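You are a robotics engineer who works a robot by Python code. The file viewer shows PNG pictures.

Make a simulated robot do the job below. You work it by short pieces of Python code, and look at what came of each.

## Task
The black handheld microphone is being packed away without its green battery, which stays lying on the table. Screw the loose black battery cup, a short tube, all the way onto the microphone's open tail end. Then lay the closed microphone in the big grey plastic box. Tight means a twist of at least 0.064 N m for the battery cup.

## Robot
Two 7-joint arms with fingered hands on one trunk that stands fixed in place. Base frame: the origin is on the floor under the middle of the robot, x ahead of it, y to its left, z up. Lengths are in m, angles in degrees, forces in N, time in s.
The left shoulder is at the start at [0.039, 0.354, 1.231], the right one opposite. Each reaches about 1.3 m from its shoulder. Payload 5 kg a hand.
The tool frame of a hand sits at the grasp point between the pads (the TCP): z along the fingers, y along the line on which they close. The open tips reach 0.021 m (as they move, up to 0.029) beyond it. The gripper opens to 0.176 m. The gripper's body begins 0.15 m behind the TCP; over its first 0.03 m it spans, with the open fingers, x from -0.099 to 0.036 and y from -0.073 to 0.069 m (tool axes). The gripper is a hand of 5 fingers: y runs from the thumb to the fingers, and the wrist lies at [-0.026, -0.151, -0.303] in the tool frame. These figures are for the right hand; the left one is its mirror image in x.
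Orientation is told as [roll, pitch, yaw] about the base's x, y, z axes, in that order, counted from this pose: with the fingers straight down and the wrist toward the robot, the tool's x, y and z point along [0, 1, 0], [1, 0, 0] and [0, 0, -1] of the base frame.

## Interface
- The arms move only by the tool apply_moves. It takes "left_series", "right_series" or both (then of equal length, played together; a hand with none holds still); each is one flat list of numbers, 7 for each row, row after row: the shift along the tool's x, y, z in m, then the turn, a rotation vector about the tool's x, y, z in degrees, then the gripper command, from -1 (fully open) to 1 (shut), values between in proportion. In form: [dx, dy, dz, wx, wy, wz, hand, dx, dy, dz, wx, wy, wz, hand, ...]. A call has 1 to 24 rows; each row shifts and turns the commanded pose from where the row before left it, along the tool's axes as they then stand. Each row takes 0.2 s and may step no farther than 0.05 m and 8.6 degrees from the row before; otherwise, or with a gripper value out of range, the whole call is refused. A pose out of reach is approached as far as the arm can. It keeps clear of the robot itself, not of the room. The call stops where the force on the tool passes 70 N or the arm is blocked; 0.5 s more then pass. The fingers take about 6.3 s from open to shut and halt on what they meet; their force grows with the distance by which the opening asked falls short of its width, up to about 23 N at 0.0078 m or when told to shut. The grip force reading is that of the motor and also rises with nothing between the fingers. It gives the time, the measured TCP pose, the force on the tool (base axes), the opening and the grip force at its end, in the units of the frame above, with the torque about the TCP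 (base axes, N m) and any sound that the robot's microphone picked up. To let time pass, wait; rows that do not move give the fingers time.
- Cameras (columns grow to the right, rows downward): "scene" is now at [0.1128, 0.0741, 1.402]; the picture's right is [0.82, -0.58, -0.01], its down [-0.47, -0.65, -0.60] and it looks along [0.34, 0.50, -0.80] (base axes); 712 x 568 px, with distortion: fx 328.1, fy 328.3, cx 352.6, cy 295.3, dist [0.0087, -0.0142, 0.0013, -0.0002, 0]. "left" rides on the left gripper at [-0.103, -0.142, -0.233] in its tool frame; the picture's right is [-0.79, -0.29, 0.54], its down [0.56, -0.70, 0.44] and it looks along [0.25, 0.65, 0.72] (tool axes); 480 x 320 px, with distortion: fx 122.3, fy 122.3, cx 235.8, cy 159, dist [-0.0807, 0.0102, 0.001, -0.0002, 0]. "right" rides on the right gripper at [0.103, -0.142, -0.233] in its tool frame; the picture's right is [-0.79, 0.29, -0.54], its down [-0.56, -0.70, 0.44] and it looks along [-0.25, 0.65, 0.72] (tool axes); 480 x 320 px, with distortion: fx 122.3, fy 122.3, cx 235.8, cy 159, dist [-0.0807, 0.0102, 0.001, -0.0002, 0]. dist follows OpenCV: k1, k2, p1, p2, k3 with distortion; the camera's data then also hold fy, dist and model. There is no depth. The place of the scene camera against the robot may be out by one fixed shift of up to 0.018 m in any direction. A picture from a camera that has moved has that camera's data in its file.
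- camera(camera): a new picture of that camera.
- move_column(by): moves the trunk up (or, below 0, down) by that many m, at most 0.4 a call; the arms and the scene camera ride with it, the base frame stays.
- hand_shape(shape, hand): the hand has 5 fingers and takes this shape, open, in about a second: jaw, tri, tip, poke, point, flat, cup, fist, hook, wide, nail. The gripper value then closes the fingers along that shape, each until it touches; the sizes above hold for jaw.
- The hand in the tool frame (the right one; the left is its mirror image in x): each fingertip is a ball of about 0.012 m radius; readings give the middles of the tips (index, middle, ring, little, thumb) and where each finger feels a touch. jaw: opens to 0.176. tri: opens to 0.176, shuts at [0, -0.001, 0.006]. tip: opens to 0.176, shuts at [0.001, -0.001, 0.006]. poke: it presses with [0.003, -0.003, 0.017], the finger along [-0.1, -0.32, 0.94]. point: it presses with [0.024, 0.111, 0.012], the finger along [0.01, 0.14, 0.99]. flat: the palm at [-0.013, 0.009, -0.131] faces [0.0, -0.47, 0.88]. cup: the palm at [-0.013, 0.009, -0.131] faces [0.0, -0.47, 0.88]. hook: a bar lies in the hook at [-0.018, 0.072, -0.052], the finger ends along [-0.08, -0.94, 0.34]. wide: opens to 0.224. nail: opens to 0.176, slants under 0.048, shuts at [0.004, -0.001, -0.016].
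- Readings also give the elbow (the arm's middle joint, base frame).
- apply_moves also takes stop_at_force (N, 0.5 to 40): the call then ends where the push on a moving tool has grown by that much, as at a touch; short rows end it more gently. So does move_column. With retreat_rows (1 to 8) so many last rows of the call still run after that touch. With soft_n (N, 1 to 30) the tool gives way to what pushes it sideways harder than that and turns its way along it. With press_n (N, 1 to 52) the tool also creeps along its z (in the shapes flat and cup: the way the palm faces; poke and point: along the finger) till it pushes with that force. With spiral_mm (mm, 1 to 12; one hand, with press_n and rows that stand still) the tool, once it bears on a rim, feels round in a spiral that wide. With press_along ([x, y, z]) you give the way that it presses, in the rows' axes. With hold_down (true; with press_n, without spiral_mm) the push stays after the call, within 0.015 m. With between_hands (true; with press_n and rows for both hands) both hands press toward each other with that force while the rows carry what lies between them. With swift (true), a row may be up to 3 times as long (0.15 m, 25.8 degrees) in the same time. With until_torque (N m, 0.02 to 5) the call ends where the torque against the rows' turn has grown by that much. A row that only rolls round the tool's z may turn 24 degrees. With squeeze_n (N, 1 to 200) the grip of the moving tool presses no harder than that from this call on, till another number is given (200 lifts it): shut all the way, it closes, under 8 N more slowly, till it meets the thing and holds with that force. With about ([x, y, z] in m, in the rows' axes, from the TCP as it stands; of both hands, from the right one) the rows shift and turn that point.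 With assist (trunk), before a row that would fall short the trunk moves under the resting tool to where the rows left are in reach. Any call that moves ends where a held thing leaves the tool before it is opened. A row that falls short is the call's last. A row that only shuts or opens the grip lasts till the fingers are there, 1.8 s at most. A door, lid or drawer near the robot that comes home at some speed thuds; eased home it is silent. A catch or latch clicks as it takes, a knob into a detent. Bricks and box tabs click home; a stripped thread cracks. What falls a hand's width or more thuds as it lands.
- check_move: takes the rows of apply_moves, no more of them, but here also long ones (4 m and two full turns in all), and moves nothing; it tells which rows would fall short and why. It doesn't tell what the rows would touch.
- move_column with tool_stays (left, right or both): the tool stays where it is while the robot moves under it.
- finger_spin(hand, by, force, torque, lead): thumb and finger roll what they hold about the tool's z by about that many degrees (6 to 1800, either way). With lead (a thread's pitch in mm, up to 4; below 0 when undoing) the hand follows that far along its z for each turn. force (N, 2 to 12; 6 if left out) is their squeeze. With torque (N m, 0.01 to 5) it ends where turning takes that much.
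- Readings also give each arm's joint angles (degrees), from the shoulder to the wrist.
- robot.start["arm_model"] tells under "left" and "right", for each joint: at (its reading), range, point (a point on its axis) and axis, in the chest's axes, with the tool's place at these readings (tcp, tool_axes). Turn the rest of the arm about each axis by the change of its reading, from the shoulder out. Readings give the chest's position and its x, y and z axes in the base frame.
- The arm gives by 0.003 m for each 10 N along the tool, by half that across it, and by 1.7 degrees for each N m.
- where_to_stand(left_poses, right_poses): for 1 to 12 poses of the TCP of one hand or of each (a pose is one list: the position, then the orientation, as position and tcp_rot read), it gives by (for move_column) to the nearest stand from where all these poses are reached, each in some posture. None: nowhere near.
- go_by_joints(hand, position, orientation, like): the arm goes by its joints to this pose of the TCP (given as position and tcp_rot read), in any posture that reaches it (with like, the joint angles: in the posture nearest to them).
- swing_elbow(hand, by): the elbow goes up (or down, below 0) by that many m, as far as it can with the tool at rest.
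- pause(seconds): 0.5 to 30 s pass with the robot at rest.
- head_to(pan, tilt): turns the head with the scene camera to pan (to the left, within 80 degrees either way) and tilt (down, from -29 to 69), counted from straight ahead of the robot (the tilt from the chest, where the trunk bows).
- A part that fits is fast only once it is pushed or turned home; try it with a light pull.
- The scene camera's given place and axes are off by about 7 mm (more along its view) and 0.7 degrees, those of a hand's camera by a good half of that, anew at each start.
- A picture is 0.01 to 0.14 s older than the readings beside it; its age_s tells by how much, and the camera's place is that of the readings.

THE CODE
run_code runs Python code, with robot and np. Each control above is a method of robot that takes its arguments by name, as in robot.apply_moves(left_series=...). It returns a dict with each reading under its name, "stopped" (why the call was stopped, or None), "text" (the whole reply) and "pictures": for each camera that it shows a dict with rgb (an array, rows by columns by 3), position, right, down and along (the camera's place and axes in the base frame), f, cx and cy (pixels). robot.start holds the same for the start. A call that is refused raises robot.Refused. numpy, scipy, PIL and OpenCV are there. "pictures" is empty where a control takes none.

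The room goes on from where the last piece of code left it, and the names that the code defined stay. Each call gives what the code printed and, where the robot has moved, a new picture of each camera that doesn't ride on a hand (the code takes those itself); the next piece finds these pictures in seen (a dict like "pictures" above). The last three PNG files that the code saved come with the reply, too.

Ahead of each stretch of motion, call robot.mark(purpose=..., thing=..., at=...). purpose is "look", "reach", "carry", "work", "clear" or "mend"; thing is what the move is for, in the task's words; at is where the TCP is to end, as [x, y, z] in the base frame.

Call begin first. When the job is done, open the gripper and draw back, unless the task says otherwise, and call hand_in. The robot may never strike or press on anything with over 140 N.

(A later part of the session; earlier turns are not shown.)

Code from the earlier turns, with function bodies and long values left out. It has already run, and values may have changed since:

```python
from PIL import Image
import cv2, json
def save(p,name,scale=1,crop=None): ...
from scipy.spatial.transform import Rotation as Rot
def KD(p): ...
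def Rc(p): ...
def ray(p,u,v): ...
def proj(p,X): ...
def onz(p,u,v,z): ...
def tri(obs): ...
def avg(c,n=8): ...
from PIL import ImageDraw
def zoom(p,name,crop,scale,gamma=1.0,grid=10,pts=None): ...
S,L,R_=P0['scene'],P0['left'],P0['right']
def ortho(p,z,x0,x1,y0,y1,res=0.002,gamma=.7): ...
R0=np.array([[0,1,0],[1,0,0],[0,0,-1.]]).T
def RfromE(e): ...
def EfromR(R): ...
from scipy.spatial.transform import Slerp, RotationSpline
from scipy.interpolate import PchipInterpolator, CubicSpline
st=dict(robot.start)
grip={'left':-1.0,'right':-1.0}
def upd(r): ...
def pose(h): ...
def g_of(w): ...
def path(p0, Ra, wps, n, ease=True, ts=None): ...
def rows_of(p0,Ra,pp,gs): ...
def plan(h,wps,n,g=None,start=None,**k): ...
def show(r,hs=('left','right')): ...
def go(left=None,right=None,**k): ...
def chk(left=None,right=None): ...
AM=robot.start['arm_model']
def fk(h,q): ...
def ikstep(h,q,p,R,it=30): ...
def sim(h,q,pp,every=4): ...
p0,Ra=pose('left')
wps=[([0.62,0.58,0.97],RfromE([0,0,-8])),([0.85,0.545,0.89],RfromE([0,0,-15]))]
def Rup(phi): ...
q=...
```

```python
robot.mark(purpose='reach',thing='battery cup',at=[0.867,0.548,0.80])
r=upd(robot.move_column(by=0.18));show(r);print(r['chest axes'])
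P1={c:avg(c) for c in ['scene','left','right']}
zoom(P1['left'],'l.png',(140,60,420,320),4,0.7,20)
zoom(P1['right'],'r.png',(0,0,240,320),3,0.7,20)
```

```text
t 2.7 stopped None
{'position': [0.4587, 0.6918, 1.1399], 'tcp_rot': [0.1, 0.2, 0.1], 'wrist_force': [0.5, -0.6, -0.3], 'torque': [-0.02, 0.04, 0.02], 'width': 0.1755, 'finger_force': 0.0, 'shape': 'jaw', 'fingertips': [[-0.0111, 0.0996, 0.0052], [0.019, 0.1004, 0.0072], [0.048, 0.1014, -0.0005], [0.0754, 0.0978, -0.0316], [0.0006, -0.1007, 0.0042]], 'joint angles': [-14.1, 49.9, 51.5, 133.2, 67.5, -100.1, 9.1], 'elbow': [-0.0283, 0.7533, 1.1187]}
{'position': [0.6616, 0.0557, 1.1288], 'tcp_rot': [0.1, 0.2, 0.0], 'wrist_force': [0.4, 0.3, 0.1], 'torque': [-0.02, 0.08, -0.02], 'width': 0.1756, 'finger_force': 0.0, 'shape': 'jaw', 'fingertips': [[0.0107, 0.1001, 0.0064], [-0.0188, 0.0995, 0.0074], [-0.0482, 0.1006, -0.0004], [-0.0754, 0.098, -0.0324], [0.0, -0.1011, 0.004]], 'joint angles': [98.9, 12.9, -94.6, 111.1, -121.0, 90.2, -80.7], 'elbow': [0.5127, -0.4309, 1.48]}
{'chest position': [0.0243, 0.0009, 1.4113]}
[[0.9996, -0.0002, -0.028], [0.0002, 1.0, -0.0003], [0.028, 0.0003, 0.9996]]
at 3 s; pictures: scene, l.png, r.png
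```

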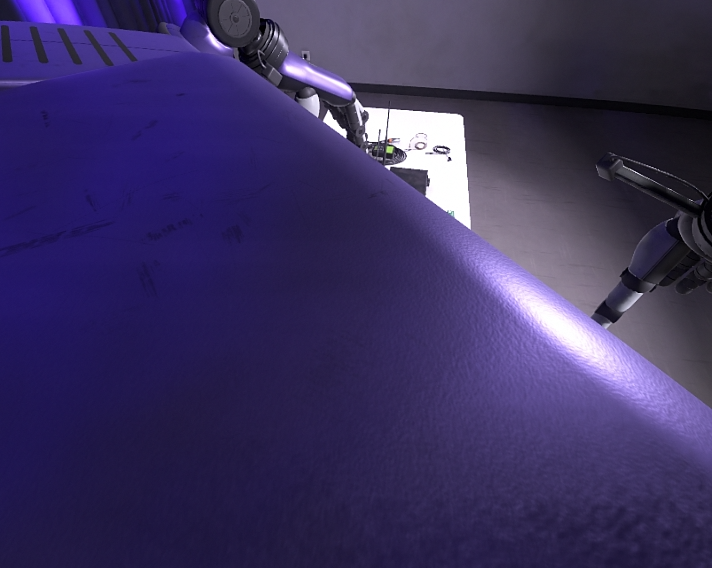

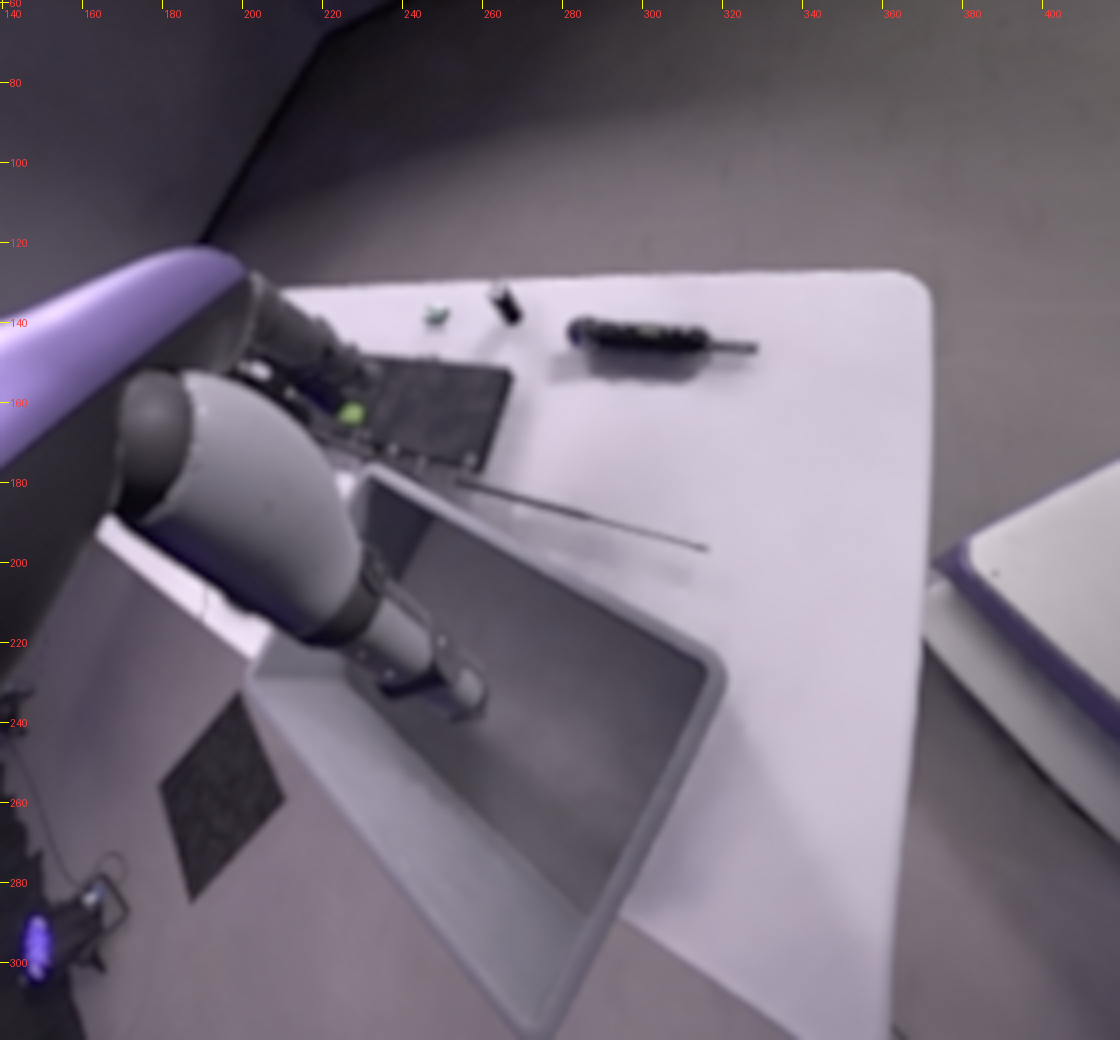

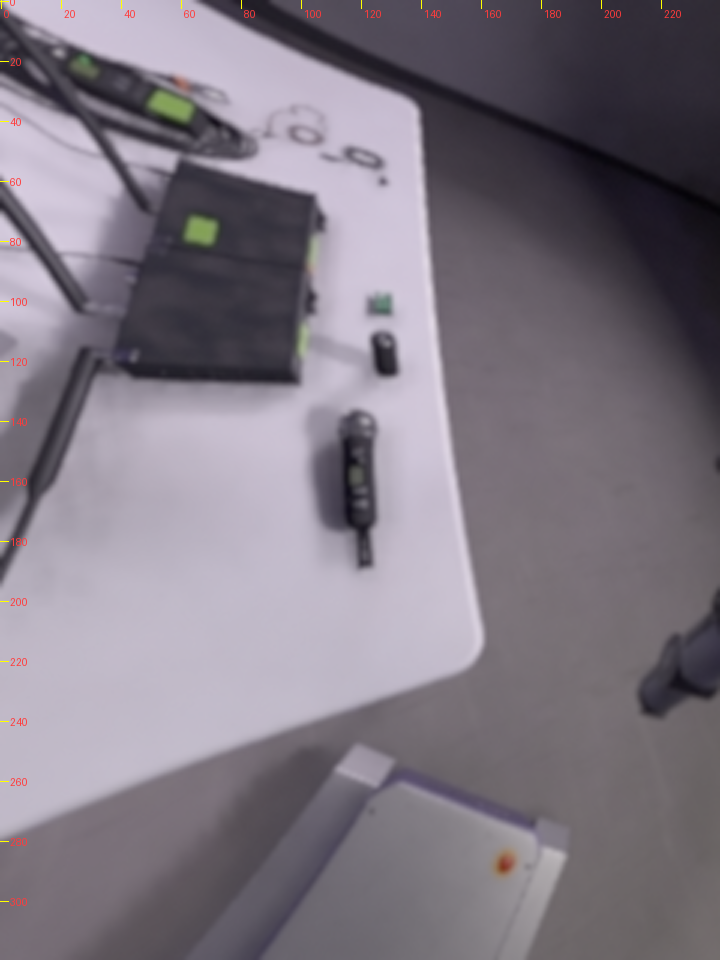

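```python
L1,R1=P1['left'],P1['right']
print({k:v for k,v in P1['scene'].items() if k!='rgb'})
print('box far-left',tri([(L,164.5,229),(L1,200.7,229)]))
print('box far-right',tri([(L,217,165),(L1,232.3,175.5)]))
print('floor corner',tri([(L,203,228),(L1,226,229)]))
print('ant lying tip',tri([(L,314,185.5),(L1,316.5,196.7)]))
print('ant lying base',tri([(R1,29,117),(L1,254,179.7)]))
print('ant1 base',tri([(R1,27,102),(S,366,179)]))
print('table corner',tri([(L,383,100),(L1,369.5,129.5),(R_,162.5,216),(R1,159,220)]))
for z in (0.90,0.92):
    print(z,[onz(L1,u,v,z) for u,v in [(321,225),(200,229),(232,175),(274,321)]])
p0,Ra=pose('left')
wps=[([0.72,0.56,1.02],RfromE([0,0,-20])),([0.858,0.548,0.875],RfromE([0,0,-30]))]
q=sim('left',st['left_joint angles'],path(p0,Ra,wps,15))
chk(left=plan('left',wps,15))
```

```text
{'position': array([0.0909, 0.0744, 1.5835]), 'right': array([ 0.8155, -0.5786, -0.0116]), 'down': array([-0.4669, -0.6459, -0.604 ]), 'along': array([ 0.3419,  0.498 , -0.7969]), 'f': 328.1, 'cx': 352.6, 'cy': 295.3, 'fy': 328.3, 'dist': array([ 0.0087, -0.0142,  0.0013, -0.0002,  0.    ]), 'model': 'radial', 'age_s': 0.053}
box far-left (array([0.4943, 1.0484, 0.9148]), [0.0034, 0.0034])
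box far-right (array([0.8271, 0.9025, 0.6863]), [0.0041, 0.0041])
floor corner (array([0.497 , 1.0329, 0.7331]), [0.0004, 0.0004])
ant lying tip (array([0.4328, 0.5314, 0.7454]), [0.0002, 0.0002])
ant lying base (array([0.6555, 0.7483, 0.7604]), [0.0041, 0.0041])
ant1 base (array([0.6922, 0.814 , 0.7695]), [0.0151, 0.0151])
table corner (array([0.5634, 0.1509, 0.732 ]), [0.0022, 0.0041, 0.0002, 0.0019])
0.9 [array([0.3295, 0.5837, 0.9   ]), array([0.5049, 1.0669, 0.9   ]), array([0.6717, 0.8077, 0.9   ]), array([0.1604, 0.8332, 0.9   ])]
0.92 [array([0.3291, 0.5838, 0.92  ]), array([0.4971, 1.0466, 0.92  ]), array([0.6568, 0.7983, 0.92  ]), array([0.1671, 0.8228, 0.92  ])]
3 [0.554 0.629 1.112] [ -5.  59.  28. 127.  65. -88.  13.] 0.0 elbow [0.036 0.792 1.167]
7 [0.693 0.565 1.038] [ 20.  58.  -7. 111.  62. -77.   6.] 0.0 elbow [0.151 0.776 1.171]
11 [0.816 0.55  0.929] [ 33.  46. -19.  87.  61. -70. -15.] 0.0 elbow [0.247 0.703 1.127]
14 [0.858 0.548 0.875] [ 37.  41. -22.  75.  61. -67. -25.] 0.0 elbow [0.283 0.67  1.118]
every row is in reach
left fingertips at the last pose, as now bent (base frame): [[0.938, 0.488, 0.872], [0.953, 0.514, 0.871], [0.969, 0.538, 0.878], [0.979, 0.563, 0.91], [0.77, 0.598, 0.874]]
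at 3 s; pictures: scene
```

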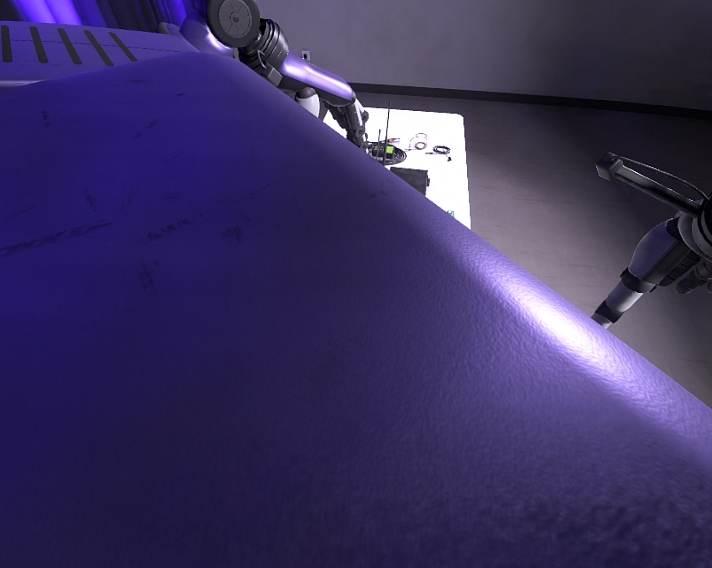

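```python
wps=[([0.72,0.56,1.02],RfromE([0,0,-20])),([0.864,0.548,0.872],RfromE([0,0,-30]))]
r=go(left=plan('left',wps,16,g=g_of(0.085)))
P2={c:avg(c) for c in ['left','right']};st2=dict(st)
def tipsW(h,s=None):
    s=s or st
    return np.array(s[h+'_position'])+np.array(s[h+'_fingertips'])@RfromE(s[h+'_tcp_rot']).T
zoom(P2['left'],'l.png',(160,80,400,280),5,0.6,20,pts=proj(P2['left'],np.r_[tipsW('left'),[[0.867,0.548,0.818],[0.867,0.548,0.74]]]))
zoom(P2['right'],'r.png',(70,50,170,200),7,0.6,10,pts=proj(P2['right'],np.r_[tipsW('left'),[[0.867,0.548,0.818],[0.867,0.548,0.74]]]))
save(P2['left'],'l2.png',2)
```

```text
t 6.4 stopped None
{'position': [0.8649, 0.5474, 0.8743], 'tcp_rot': [0.1, -0.1, -30.0], 'wrist_force': [-0.4, 0.8, 1.2], 'torque': [0.03, -0.02, -0.01], 'width': 0.0854, 'finger_force': 0.1, 'shape': 'jaw', 'fingertips': [[-0.0101, 0.054, 0.007], [0.0191, 0.0544, 0.0066], [0.048, 0.0559, 0.0001], [0.0739, 0.0591, -0.0206], [0.0005, -0.0567, 0.0052]], 'joint angles': [35.7, 40.7, -20.1, 77.4, 60.4, -67.3, -25.0], 'elbow': [0.2738, 0.6701, 1.1141], "left joints allow a turn about the tool's z of": [60.0, -160.0]}
{'chest position': [0.0242, 0.0005, 1.411]}
at 6 s; pictures: scene, l.png, r.png, l2.png
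```

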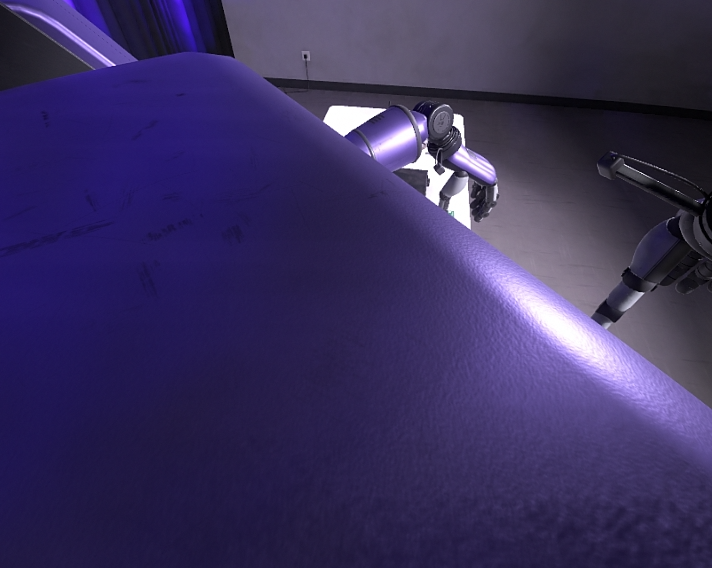

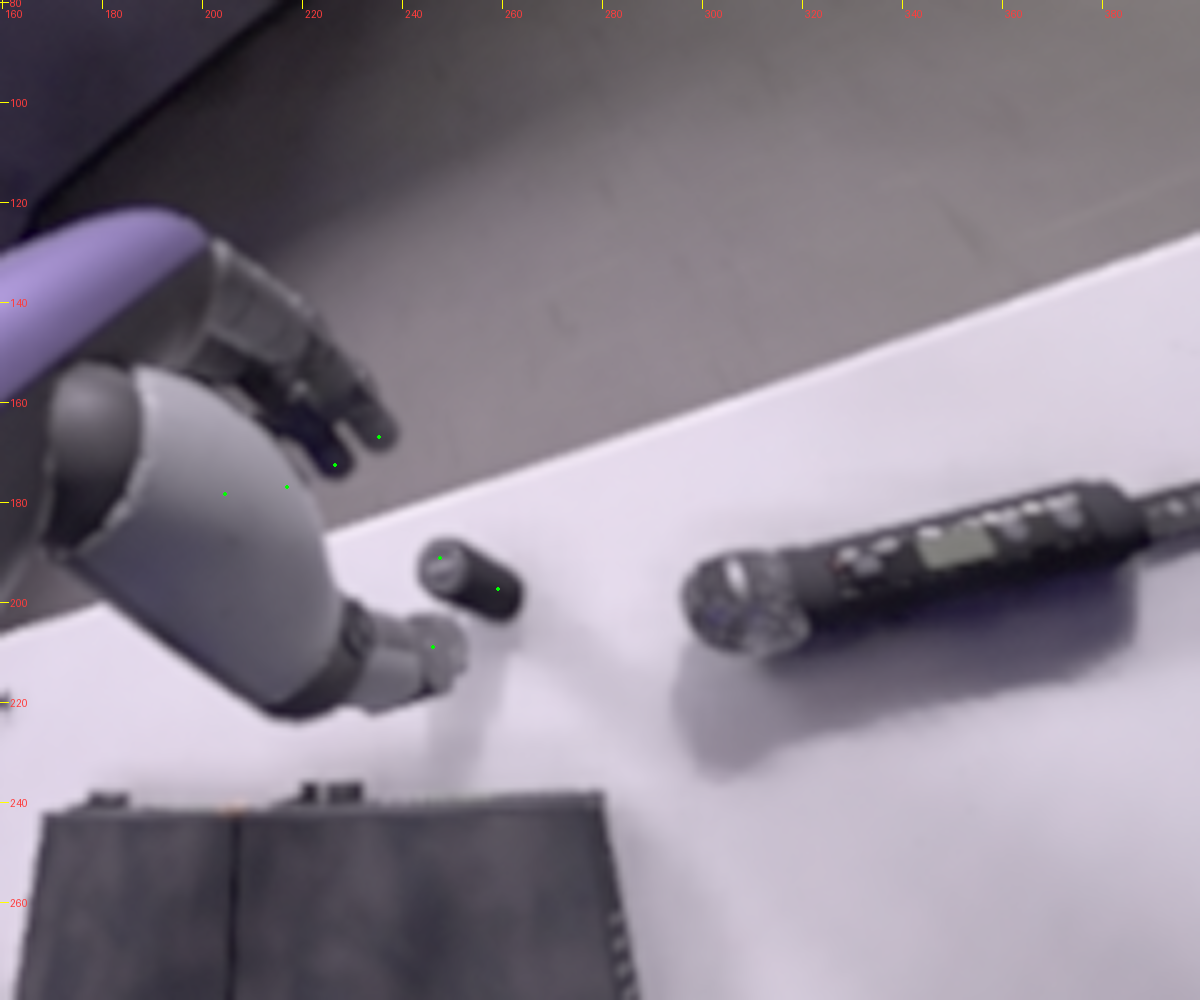

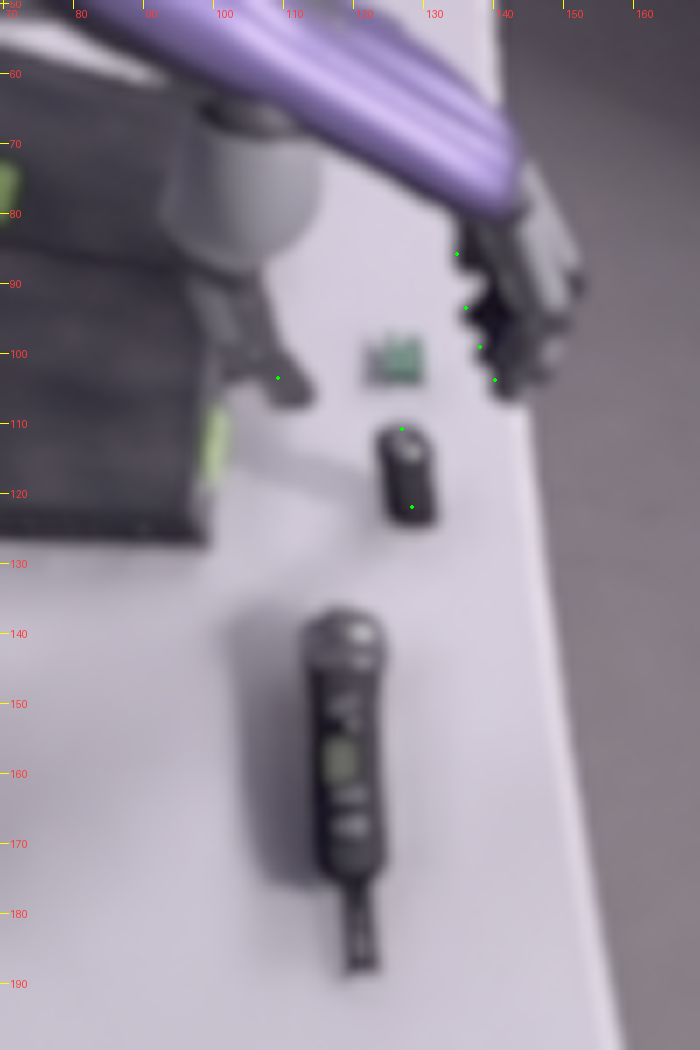

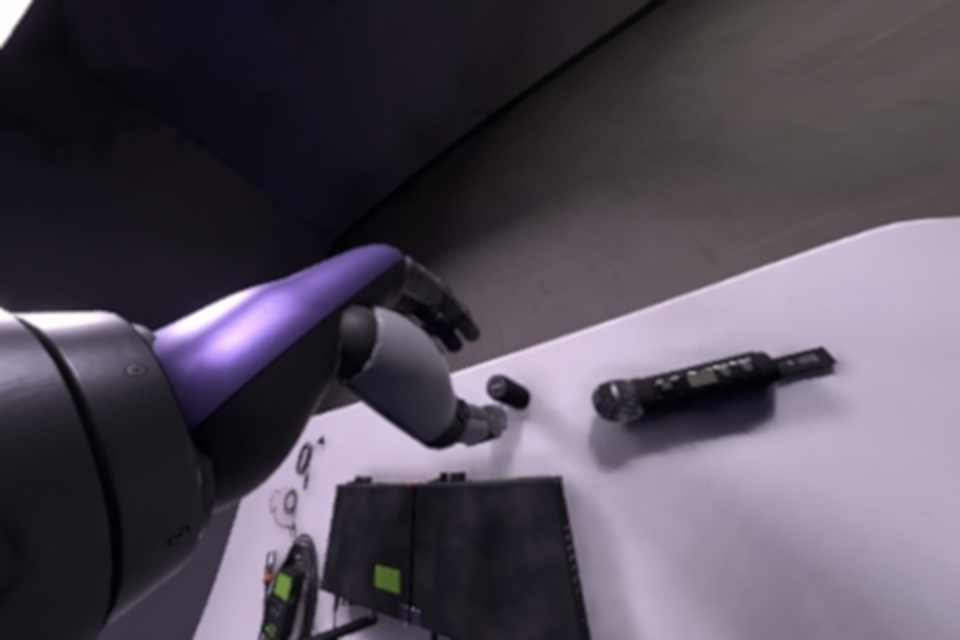

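```python
L2,R2=P2['left'],P2['right']
zoom(L2,'l.png',(215,155,285,225),14,0.6,5)
zoom(L2,'l2.png',(290,165,425,220),10,0.6,5)
zoom(R2,'r.png',(100,85,160,130),14,0.6,5)
```

```text
at 6 s; pictures: l.png, l2.png, r.png
```

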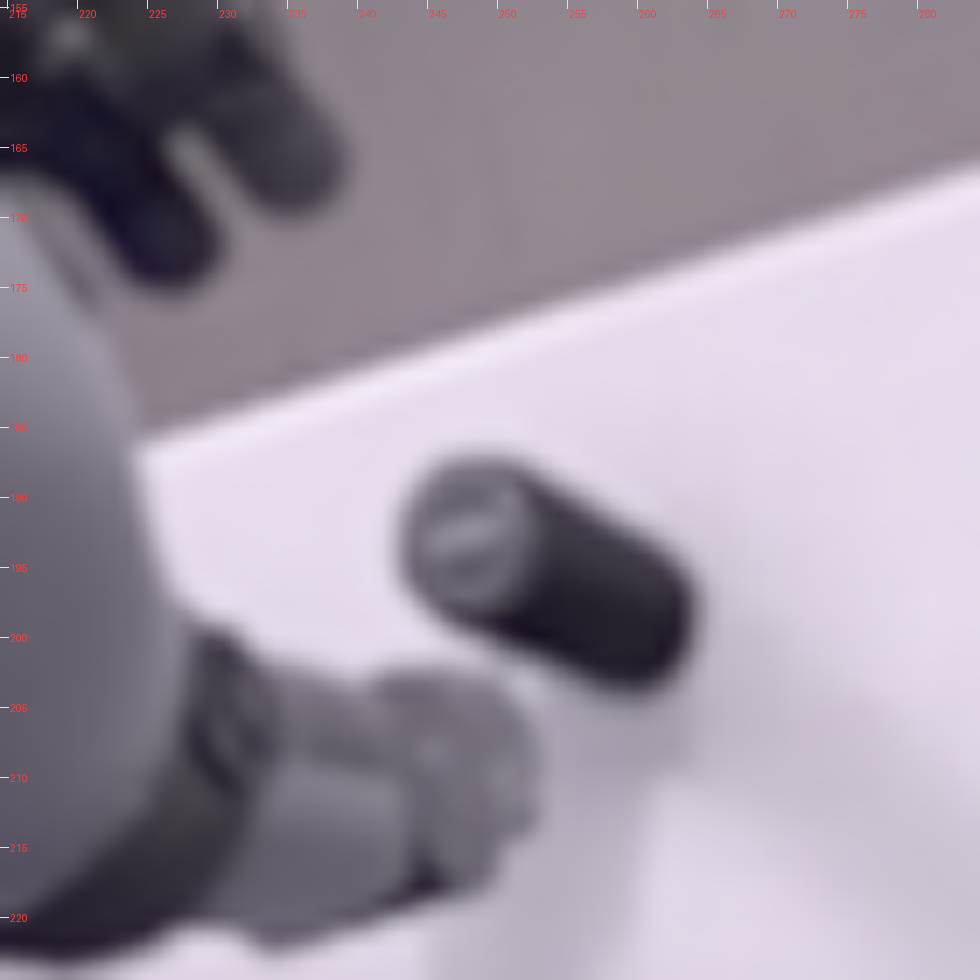

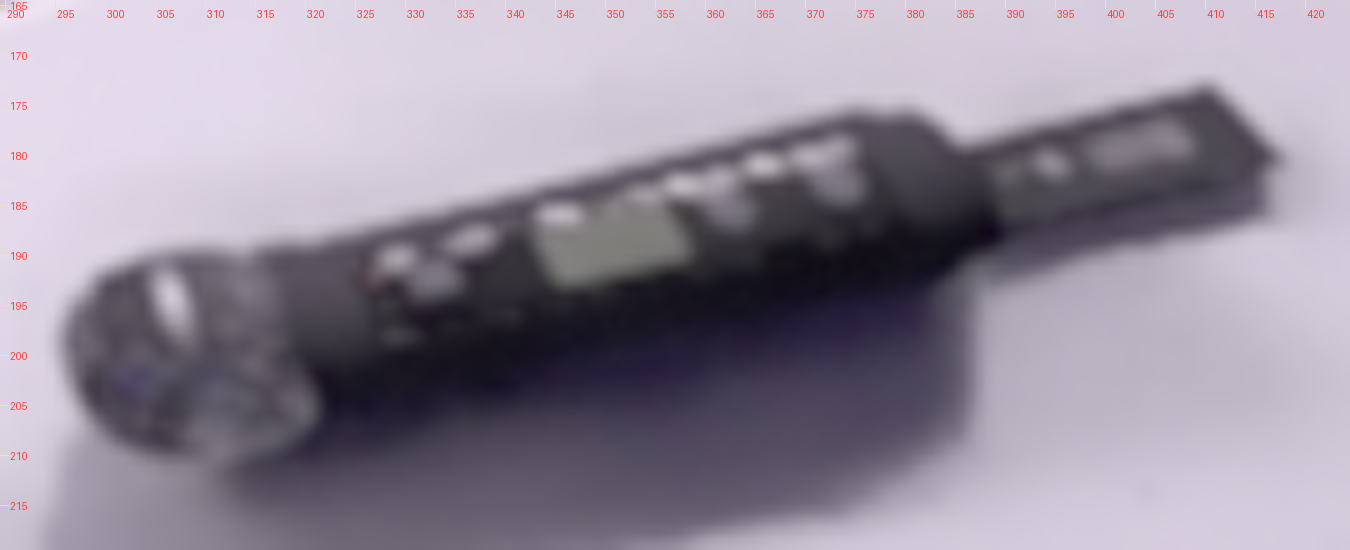

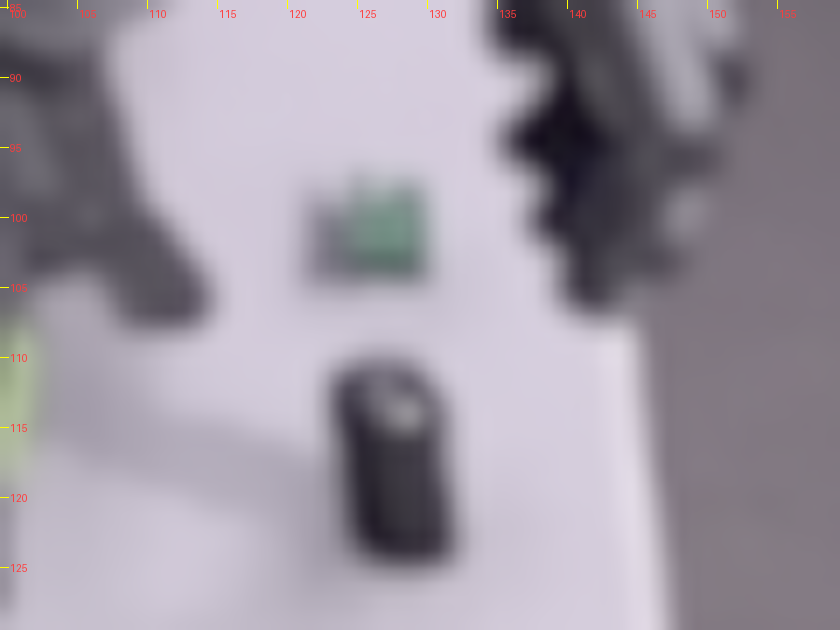

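```python
from scipy.optimize import least_squares
CAL={c:np.zeros(6) for c in('scene','left','right')}
def cor(p,c,cal=None):
    e=CAL[c] if cal is None else cal
    R=Rc(p);Q=R@Rot.from_rotvec(e[3:]).as_matrix();q=dict(p)
    q['position']=np.array(p['position'])+R@e[:3];q['right'],q['down'],q['along']=Q.T;return q
V={'S':(S,'scene'),'L':(L,'left'),'R':(R_,'right'),'L1':(L1,'left'),'L2':(L2,'left'),'R2':(R2,'right')}
OBS={'cuptop':{'S':(464.6,184.5),'L':(250.3,111.3),'R':(123,76.5),'L2':(247.8,192.8),'R2':(127,112.8)},
'cupbot':{'S':(458,205.3),'L':(256,120.5),'R':(124.6,93.5),'L2':(259.7,198.7),'R2':(128.2,122.3)},
'head':{'S':(447.5,224.5),'L':(276.3,122),'R':(110,112),'L2':(307.3,200),'R2':(118.7,141.8)},
'lcd':{'L':(295.3,119),'R':(108.3,130.7),'L2':(349.3,188.7),'R2':(118,158),'S':(448.3,243.5),'L1':(302,142)},
'tail':{'L':(329.5,122.7),'R':(111,171),'L2':(412,179.5),'R2':(121.2,188),'L1':(328.5,146.5)},
'batt':{'S':(457.5,175),'L':(235.5,122.5),'R':(124,70),'R2':(127.2,101),'L1':(248.3,138)}}
tw=tipsW('left',st2)
FIX=[('L2',tw[0],(235.2,166)),('L2',tw[1],(226.3,171.8)),('L2',tw[4],(247,207.7)),('R2',tw[0],(142,104.6)),('R2',tw[4],(111.3,105))]
def BA():
    names=list(OBS)
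    X0=np.array([tri([(V[v][0],*uv) for v,uv in OBS[n].items()])[0] for n in names])
    def res(x):
        cal={'scene':x[:6],'left':x[6:12],'right':x[12:18]};X=dict(zip(names,x[18:].reshape(-1,3)))
        C={v:cor(p,c,cal[c]) for v,(p,c) in V.items()};o=[]
        for n in names:
            for v,uv in OBS[n].items(): o+=list((proj(C[v],X[n])[0]-uv)/0.5)
        for v,P_,uv in FIX: o+=list((proj(C[v],P_)[0]-uv)/0.8)
        o+=list(x[:3]/0.012)+list(x[3:6]/np.radians(.6))
        for k in(6,12): o+=list(x[k:k+3]/0.003)+list(x[k+3:k+6]/np.radians(.35))
        o+=list((X['cuptop']-X['cupbot'])[:2]/0.0003)
        return np.array(o)
    s=least_squares(res,np.r_[np.zeros(18),X0.ravel()],x_scale=0.01)
    sd=np.sqrt(np.diag(np.linalg.inv(s.jac.T@s.jac)))
    for i,c in enumerate(('scene','left','right')):
        CAL[c]=s.x[6*i:6*i+6];print(c,CAL[c][:3],np.degrees(CAL[c][3:]))
    X=dict(zip(names,s.x[18:].reshape(-1,3)))
    for i,n in enumerate(names): print(n,X[n],sd[18+3*i:21+3*i])
    print('rms',np.sqrt(np.mean(s.fun**2)),np.abs(s.fun).max());return X
X=BA()
```

```text
scene [0.0089 0.0081 0.0001] [-0.5681  0.2944 -0.0205]
left [-0.0005 -0.0005  0.0016] [-0.5056 -0.0789 -0.181 ]
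right [-0.0025  0.0016 -0.001 ] [ 0.4523 -0.3253  0.2594]
cuptop [0.862  0.5531 0.8187] [0.002  0.0014 0.0028]
cupbot [0.8619 0.5531 0.745 ] [0.002  0.0015 0.0032]
head [0.7429 0.4893 0.7714] [0.0016 0.0014 0.0028]
lcd [0.6814 0.4291 0.7825] [0.0015 0.0013 0.0027]
tail [0.5969 0.3482 0.7484] [0.0015 0.0014 0.0031]
batt [0.968  0.66   0.7506] [0.004 0.003 0.004]
rms 0.6831394774710708 1.880239660890993
at 6 s; pictures: none, as the robot has not moved
```

```python
Rg=RfromE([0,0,-30]);pc=np.array([0.862,0.553,0.802])-Rg@np.array([0.0045,0.001,0])
r=go(left=plan('left',[(pc+[0,0,0.04],Rg),(pc,Rg)],6,g=g_of(0.055)))
p=cor(avg('left',4),'left');L3=p
zoom(p,'l.png',(205,155,275,225),12,0.6,5,pts=proj(p,np.r_[tipsW('left'),[X['cuptop'],X['cupbot']]]))
p=cor(avg('right',4),'right')
zoom(p,'r.png',(100,85,160,135),12,0.6,5,pts=proj(p,np.r_[tipsW('left'),[X['cuptop'],X['cupbot']]]))
```

```text
t 8.9 stopped None
{'position': [0.8577, 0.5504, 0.8028], 'tcp_rot': [0.4, 0.0, -30.2], 'wrist_force': [-0.3, -0.7, 1.0], 'torque': [0.07, -0.05, 0.02], 'width': 0.0547, 'finger_force': 0.0, 'shape': 'jaw', 'fingertips': [[-0.0101, 0.0393, 0.0067], [0.0189, 0.0403, 0.0066], [0.0476, 0.0417, -0.0002], [0.0742, 0.0454, -0.0218], [0.0, -0.0417, 0.005]], 'joint angles': [32.6, 38.9, -20.3, 73.3, 60.3, -62.1, -29.1], 'elbow': [0.2655, 0.6585, 1.0932], "left joints allow a turn about the tool's z of": [50.0, -160.0]}
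{'chest position': [0.0242, 0.0007, 1.411]}
at 9 s; pictures: scene, l.png, r.png
```

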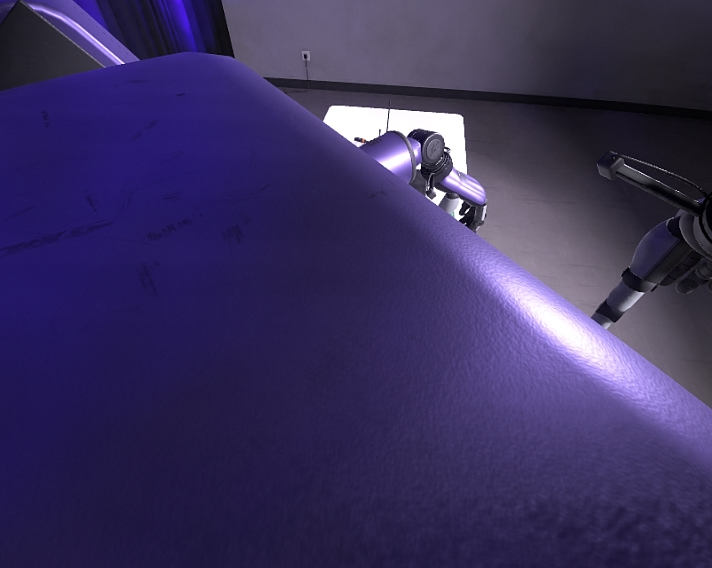

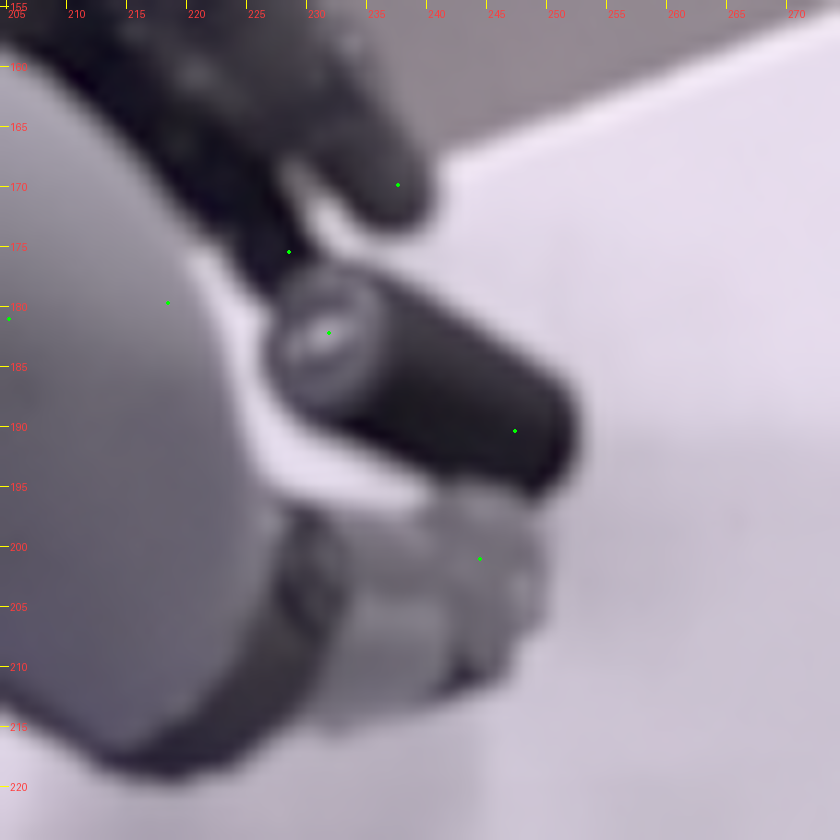

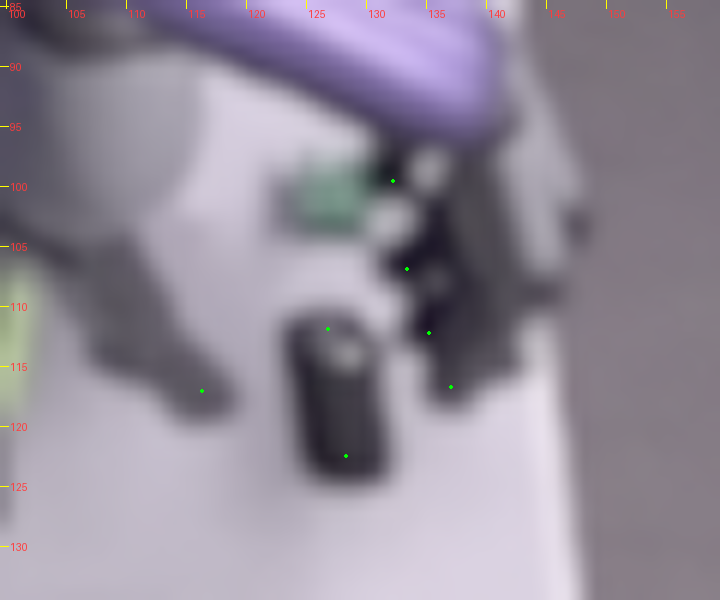

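```python
V['L3']=(dict(L3),'left')
# keep the raw pose for later fits
def raw(c,n=6): return avg(c,n)
V['L3']=(raw('left'),'left');OBS['cuptop']['L3']=(231.5,182.5)
print([onz(cor(R2,'right'),u,v,0.742) for u,v in [(145,100),(153,170),(160,205),(150,223),(100,240)]])
r=go(left=[[0,0,0,0,0,0,1]],squeeze_n=8)
p=cor(avg('left',4),'left')
zoom(p,'l.png',(205,155,275,225),12,0.6,5,pts=proj(p,np.r_[tipsW('left'),[X['cuptop'],X['cupbot']]]))
p=cor(avg('right',4),'right')
zoom(p,'r.png',(100,85,160,135),12,0.6,5,pts=proj(p,np.r_[tipsW('left'),[X['cuptop'],X['cupbot']]]))
```

```text
[array([1.0514, 0.6201, 0.742 ]), array([0.7254, 0.3038, 0.742 ]), array([0.611 , 0.1858, 0.742 ]), array([0.5365, 0.178 , 0.742 ]), array([0.4281, 0.2833, 0.742 ])]
t 10.6 stopped None
{'position': [0.8576, 0.5505, 0.8026], 'tcp_rot': [0.3, 0.1, -30.2], 'wrist_force': [-0.4, -0.5, -0.3], 'mean force': [0.15, 0.09, 0.01], 'torque': [-0.02, -0.01, -0.02], 'width': 0.0295, 'finger_force': 7.5, 'shape': 'jaw', 'fingertips': [[-0.0114, 0.0257, 0.0074], [0.0187, 0.0267, 0.0072], [0.048, 0.0218, 0.0004], [0.0748, 0.0255, -0.021], [0.0006, -0.0293, 0.005]], 'touch': [[-0.0057, 0.0174, 0.007], [0.014, 0.0174, 0.0064], None, None, [0.0028, -0.0188, 0.0049]], 'joint angles': [32.7, 38.9, -20.3, 73.2, 60.3, -62.2, -29.1], 'elbow': [0.2655, 0.6585, 1.0932], "left joints allow a turn about the tool's z of": [50.0, -160.0]}
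{'chest position': [0.0243, 0.0006, 1.411]}
at 11 s; pictures: scene, l.png, r.png
```

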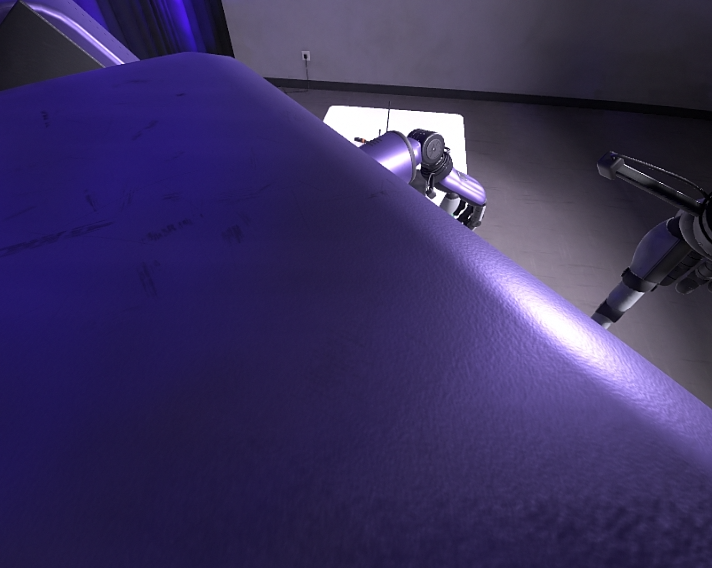

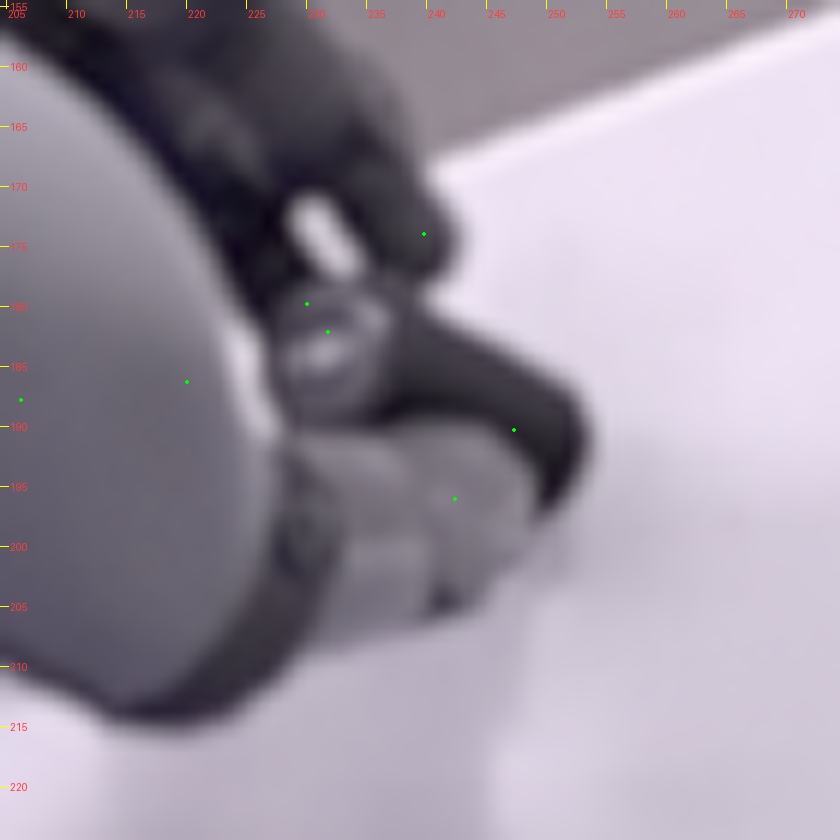

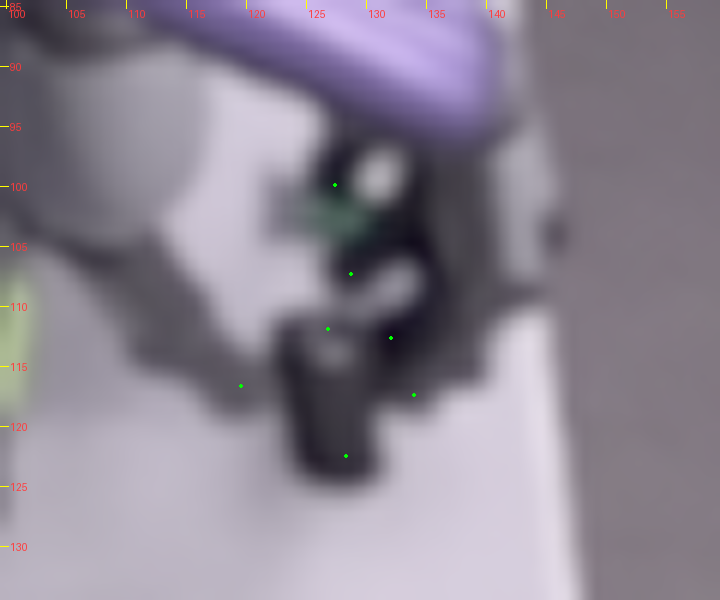

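```python
R_at_pick=pose('left')[1];z_pick=pose('left')[0][2]
Rs=Rot.from_euler('z',-12,degrees=True).as_matrix()@R_at_pick
ps=np.array([0.572,0.258,z_pick])
robot.mark(purpose='carry',thing='battery cup',at=list(map(float,ps)))
p0,Ra=pose('left')
wps=[(p0+[-0.005,-0.005,0.06],Ra),(p0+[-0.09,-0.1,0.09],Ra),(ps+[0.04,0.04,0.07],Rs),(ps+[0,0,0.012],Rs)]
sim('left',st['left_joint angles'],path(p0,Ra,wps,18))
r=go(left=plan('left',wps,18,g=1))
p=raw('left');L4=p;p=cor(p,'left')
pl,Rl=pose('left')
cupT=np.array([[0.0045,0.0005,-0.0161],[0.0045,0.0005,0.0576]])
zoom(p,'l.png',(205,155,275,225),12,0.6,5,pts=proj(p,np.r_[tipsW('left'),pl+cupT@Rl.T]))
save(p,'l2.png',2)
p=raw('right');R4=p;p=cor(p,'right');st4=dict(st)
zoom(p,'r.png',(80,160,170,240),10,0.6,5,pts=proj(p,np.r_[tipsW('left'),pl+cupT@Rl.T]))
```

```text
3 [0.846 0.539 0.871] [ 35.  40. -20.  78.  60. -67. -24.] 0.0 elbow [0.273 0.668 1.108]
7 [0.753 0.435 0.892] [ 25.  43. -20. 100.  54. -70.  -9.] 0.0 elbow [0.215 0.684 1.084]
11 [0.655 0.34  0.883] [ 18.  43. -23. 115.  51. -72.  -4.] 0.0 elbow [0.172 0.684 1.063]
15 [0.582 0.268 0.834] [ 12.  40. -27. 121.  43. -70.  -1.] 0.0 elbow [0.133 0.665 1.033]
17 [0.572 0.258 0.815] [ 10.  40. -28. 121.  41. -68.  -1.] 0.0 elbow [0.123 0.659 1.025]
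t 14.6 stopped None
{'position': [0.5713, 0.2563, 0.817], 'tcp_rot': [-0.2, 0.2, -42.1], 'wrist_force': [0.3, 1.0, 0.2], 'torque': [-0.04, -0.01, 0.0], 'width': 0.0263, 'finger_force': 8.8, 'shape': 'jaw', 'fingertips': [[-0.0102, 0.0265, 0.0067], [0.0189, 0.0264, 0.0079], [0.0487, 0.0217, 0.0006], [0.0759, 0.0239, -0.0207], [-0.0011, -0.0304, 0.0055]], 'touch': [[-0.0051, 0.0166, 0.0066], [0.0138, 0.0174, 0.0064], None, None, [0.0029, -0.0187, 0.0052]], 'joint angles': [8.7, 39.7, -27.0, 122.8, 40.6, -68.4, -0.7], 'elbow': [0.1105, 0.6587, 1.0257], "left joints allow a turn about the tool's z of": [210.0, -120.0]}
{'chest position': [0.0237, -0.0003, 1.4129]}
at 15 s; pictures: scene, l.png, l2.png, r.png
```

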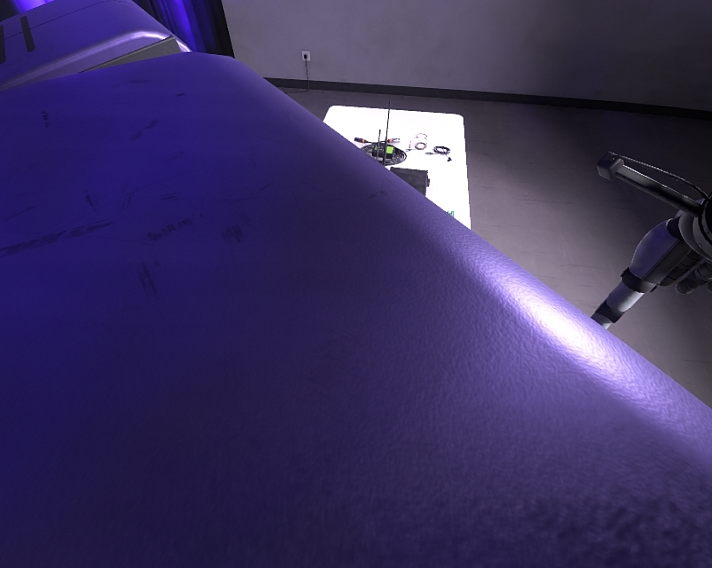

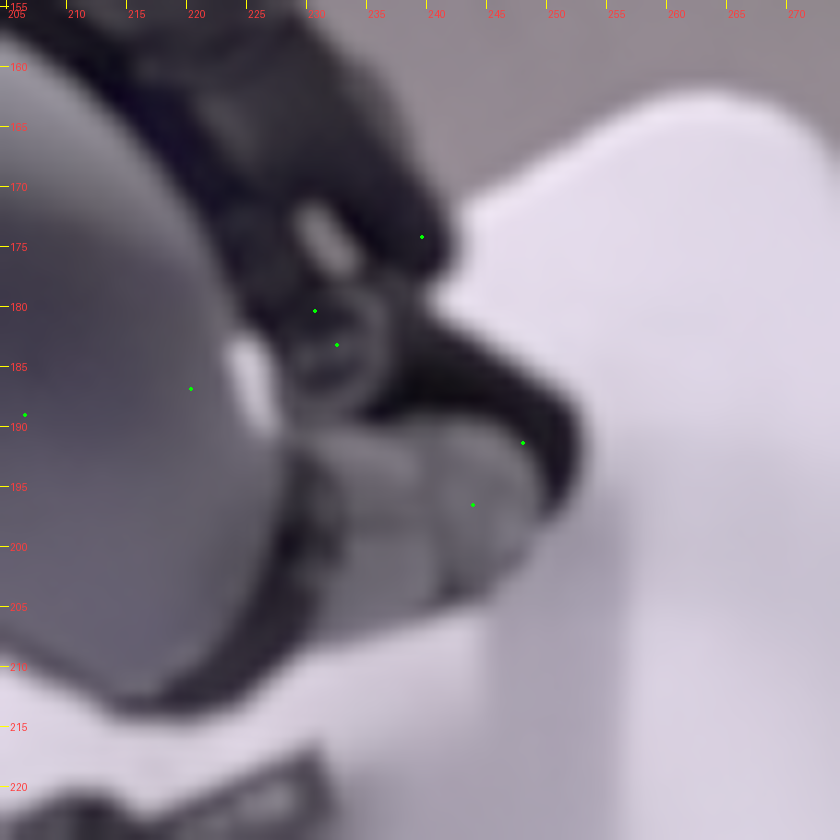

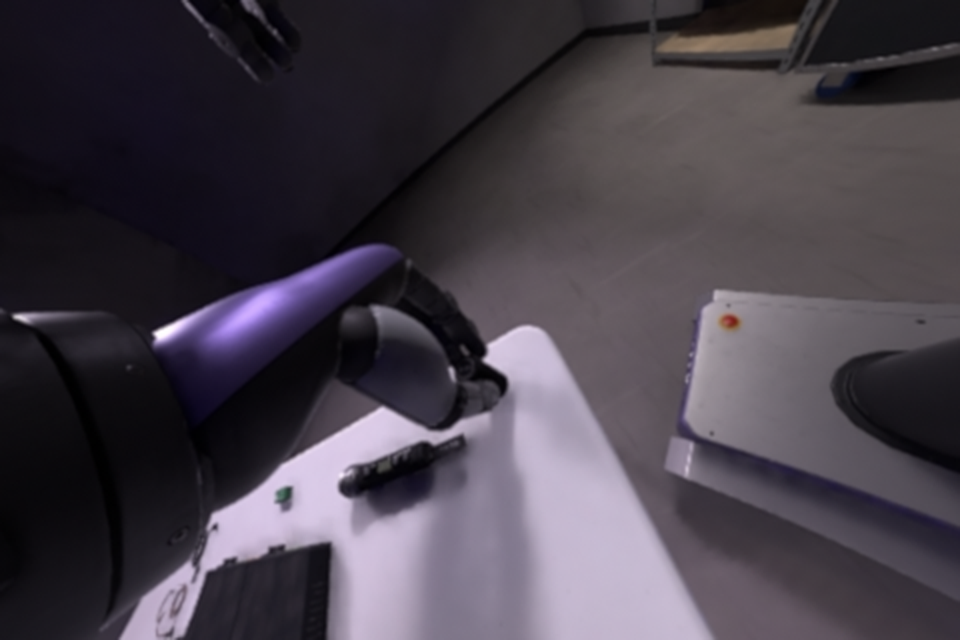

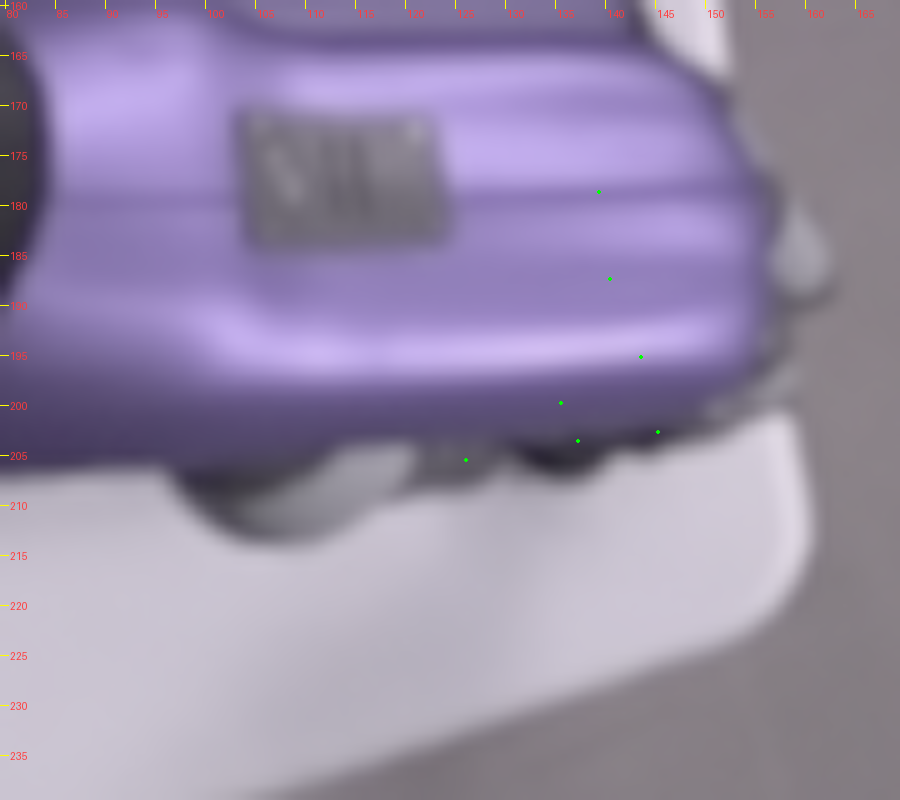

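```python
p0,Ra=pose('left')
r=go(left=plan('left',[([p0[0],p0[1],0.797],Rs)],10,g=1,ease=False),stop_at_force=2.5)
print(r['text'][:300])
```

```text
t 17.1 stopped stopped in row 10 (left hand): the force on the tool changed by as much as was asked; the commanded pose now lies on the row's line, as far along as the tool got
{'position': [0.5709, 0.2559, 0.8022], 'tcp_rot': [0.2, 0.0, -42.3], 'wrist_force': [-0.9, 0.1, 0.4], 'torque': [0.01, -0.04, 0.0], 'width': 0.0285, 'finger_force': 8.3, 'shape': 'jaw', 'fingertips': [[-0.0105, 0.025, 0.0067], [0.0189, 0.0264, 0.0079], [0.0487, 0.0217, 0.0006], [0.0759, 0.0239, -0.0207], [0.0007, -0.0297, 0.0052]], 'touch': [[-0.0042, 0.0175, 0.0069], [0.0145, 0.0163, 0.0071], None, None, [0.0028, -0.0191, 0.0047]], 'joint angles': [8.1, 39.4, -27.6, 121.8, 39.5, -67.1, -1.2], 'elbow': [0.1064, 0.6578, 1.0224], "left joints allow a turn about the tool's z of": [210.0, -120.0]}
{'chest position': [0.0235, -0.0003, 1.4129], 'stopped in row 10 (left hand)': "the force on the tool changed by as much as was asked; the commanded pose now lies on the row's line, as far along as the tool got"}
t: 17.1
left_position: [0.5709, 0.2559, 0.8022]
left_tcp_rot: [0.2, 0.0, -42.3]
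left_wrist_force: [-0.9, 0.1, 0.4]
left_torque: [0.01, -0.04, 0.0]
left_width: 0.0285
left_finger_force: 8.3
left_shape: jaw
left_fingertips: [[-0.0105, 0.025, 0.0067], [0.0189, 0.0264, 0.0079], [0.0487, 0.0217, 0.0006],
at 17 s; pictures: scene
```

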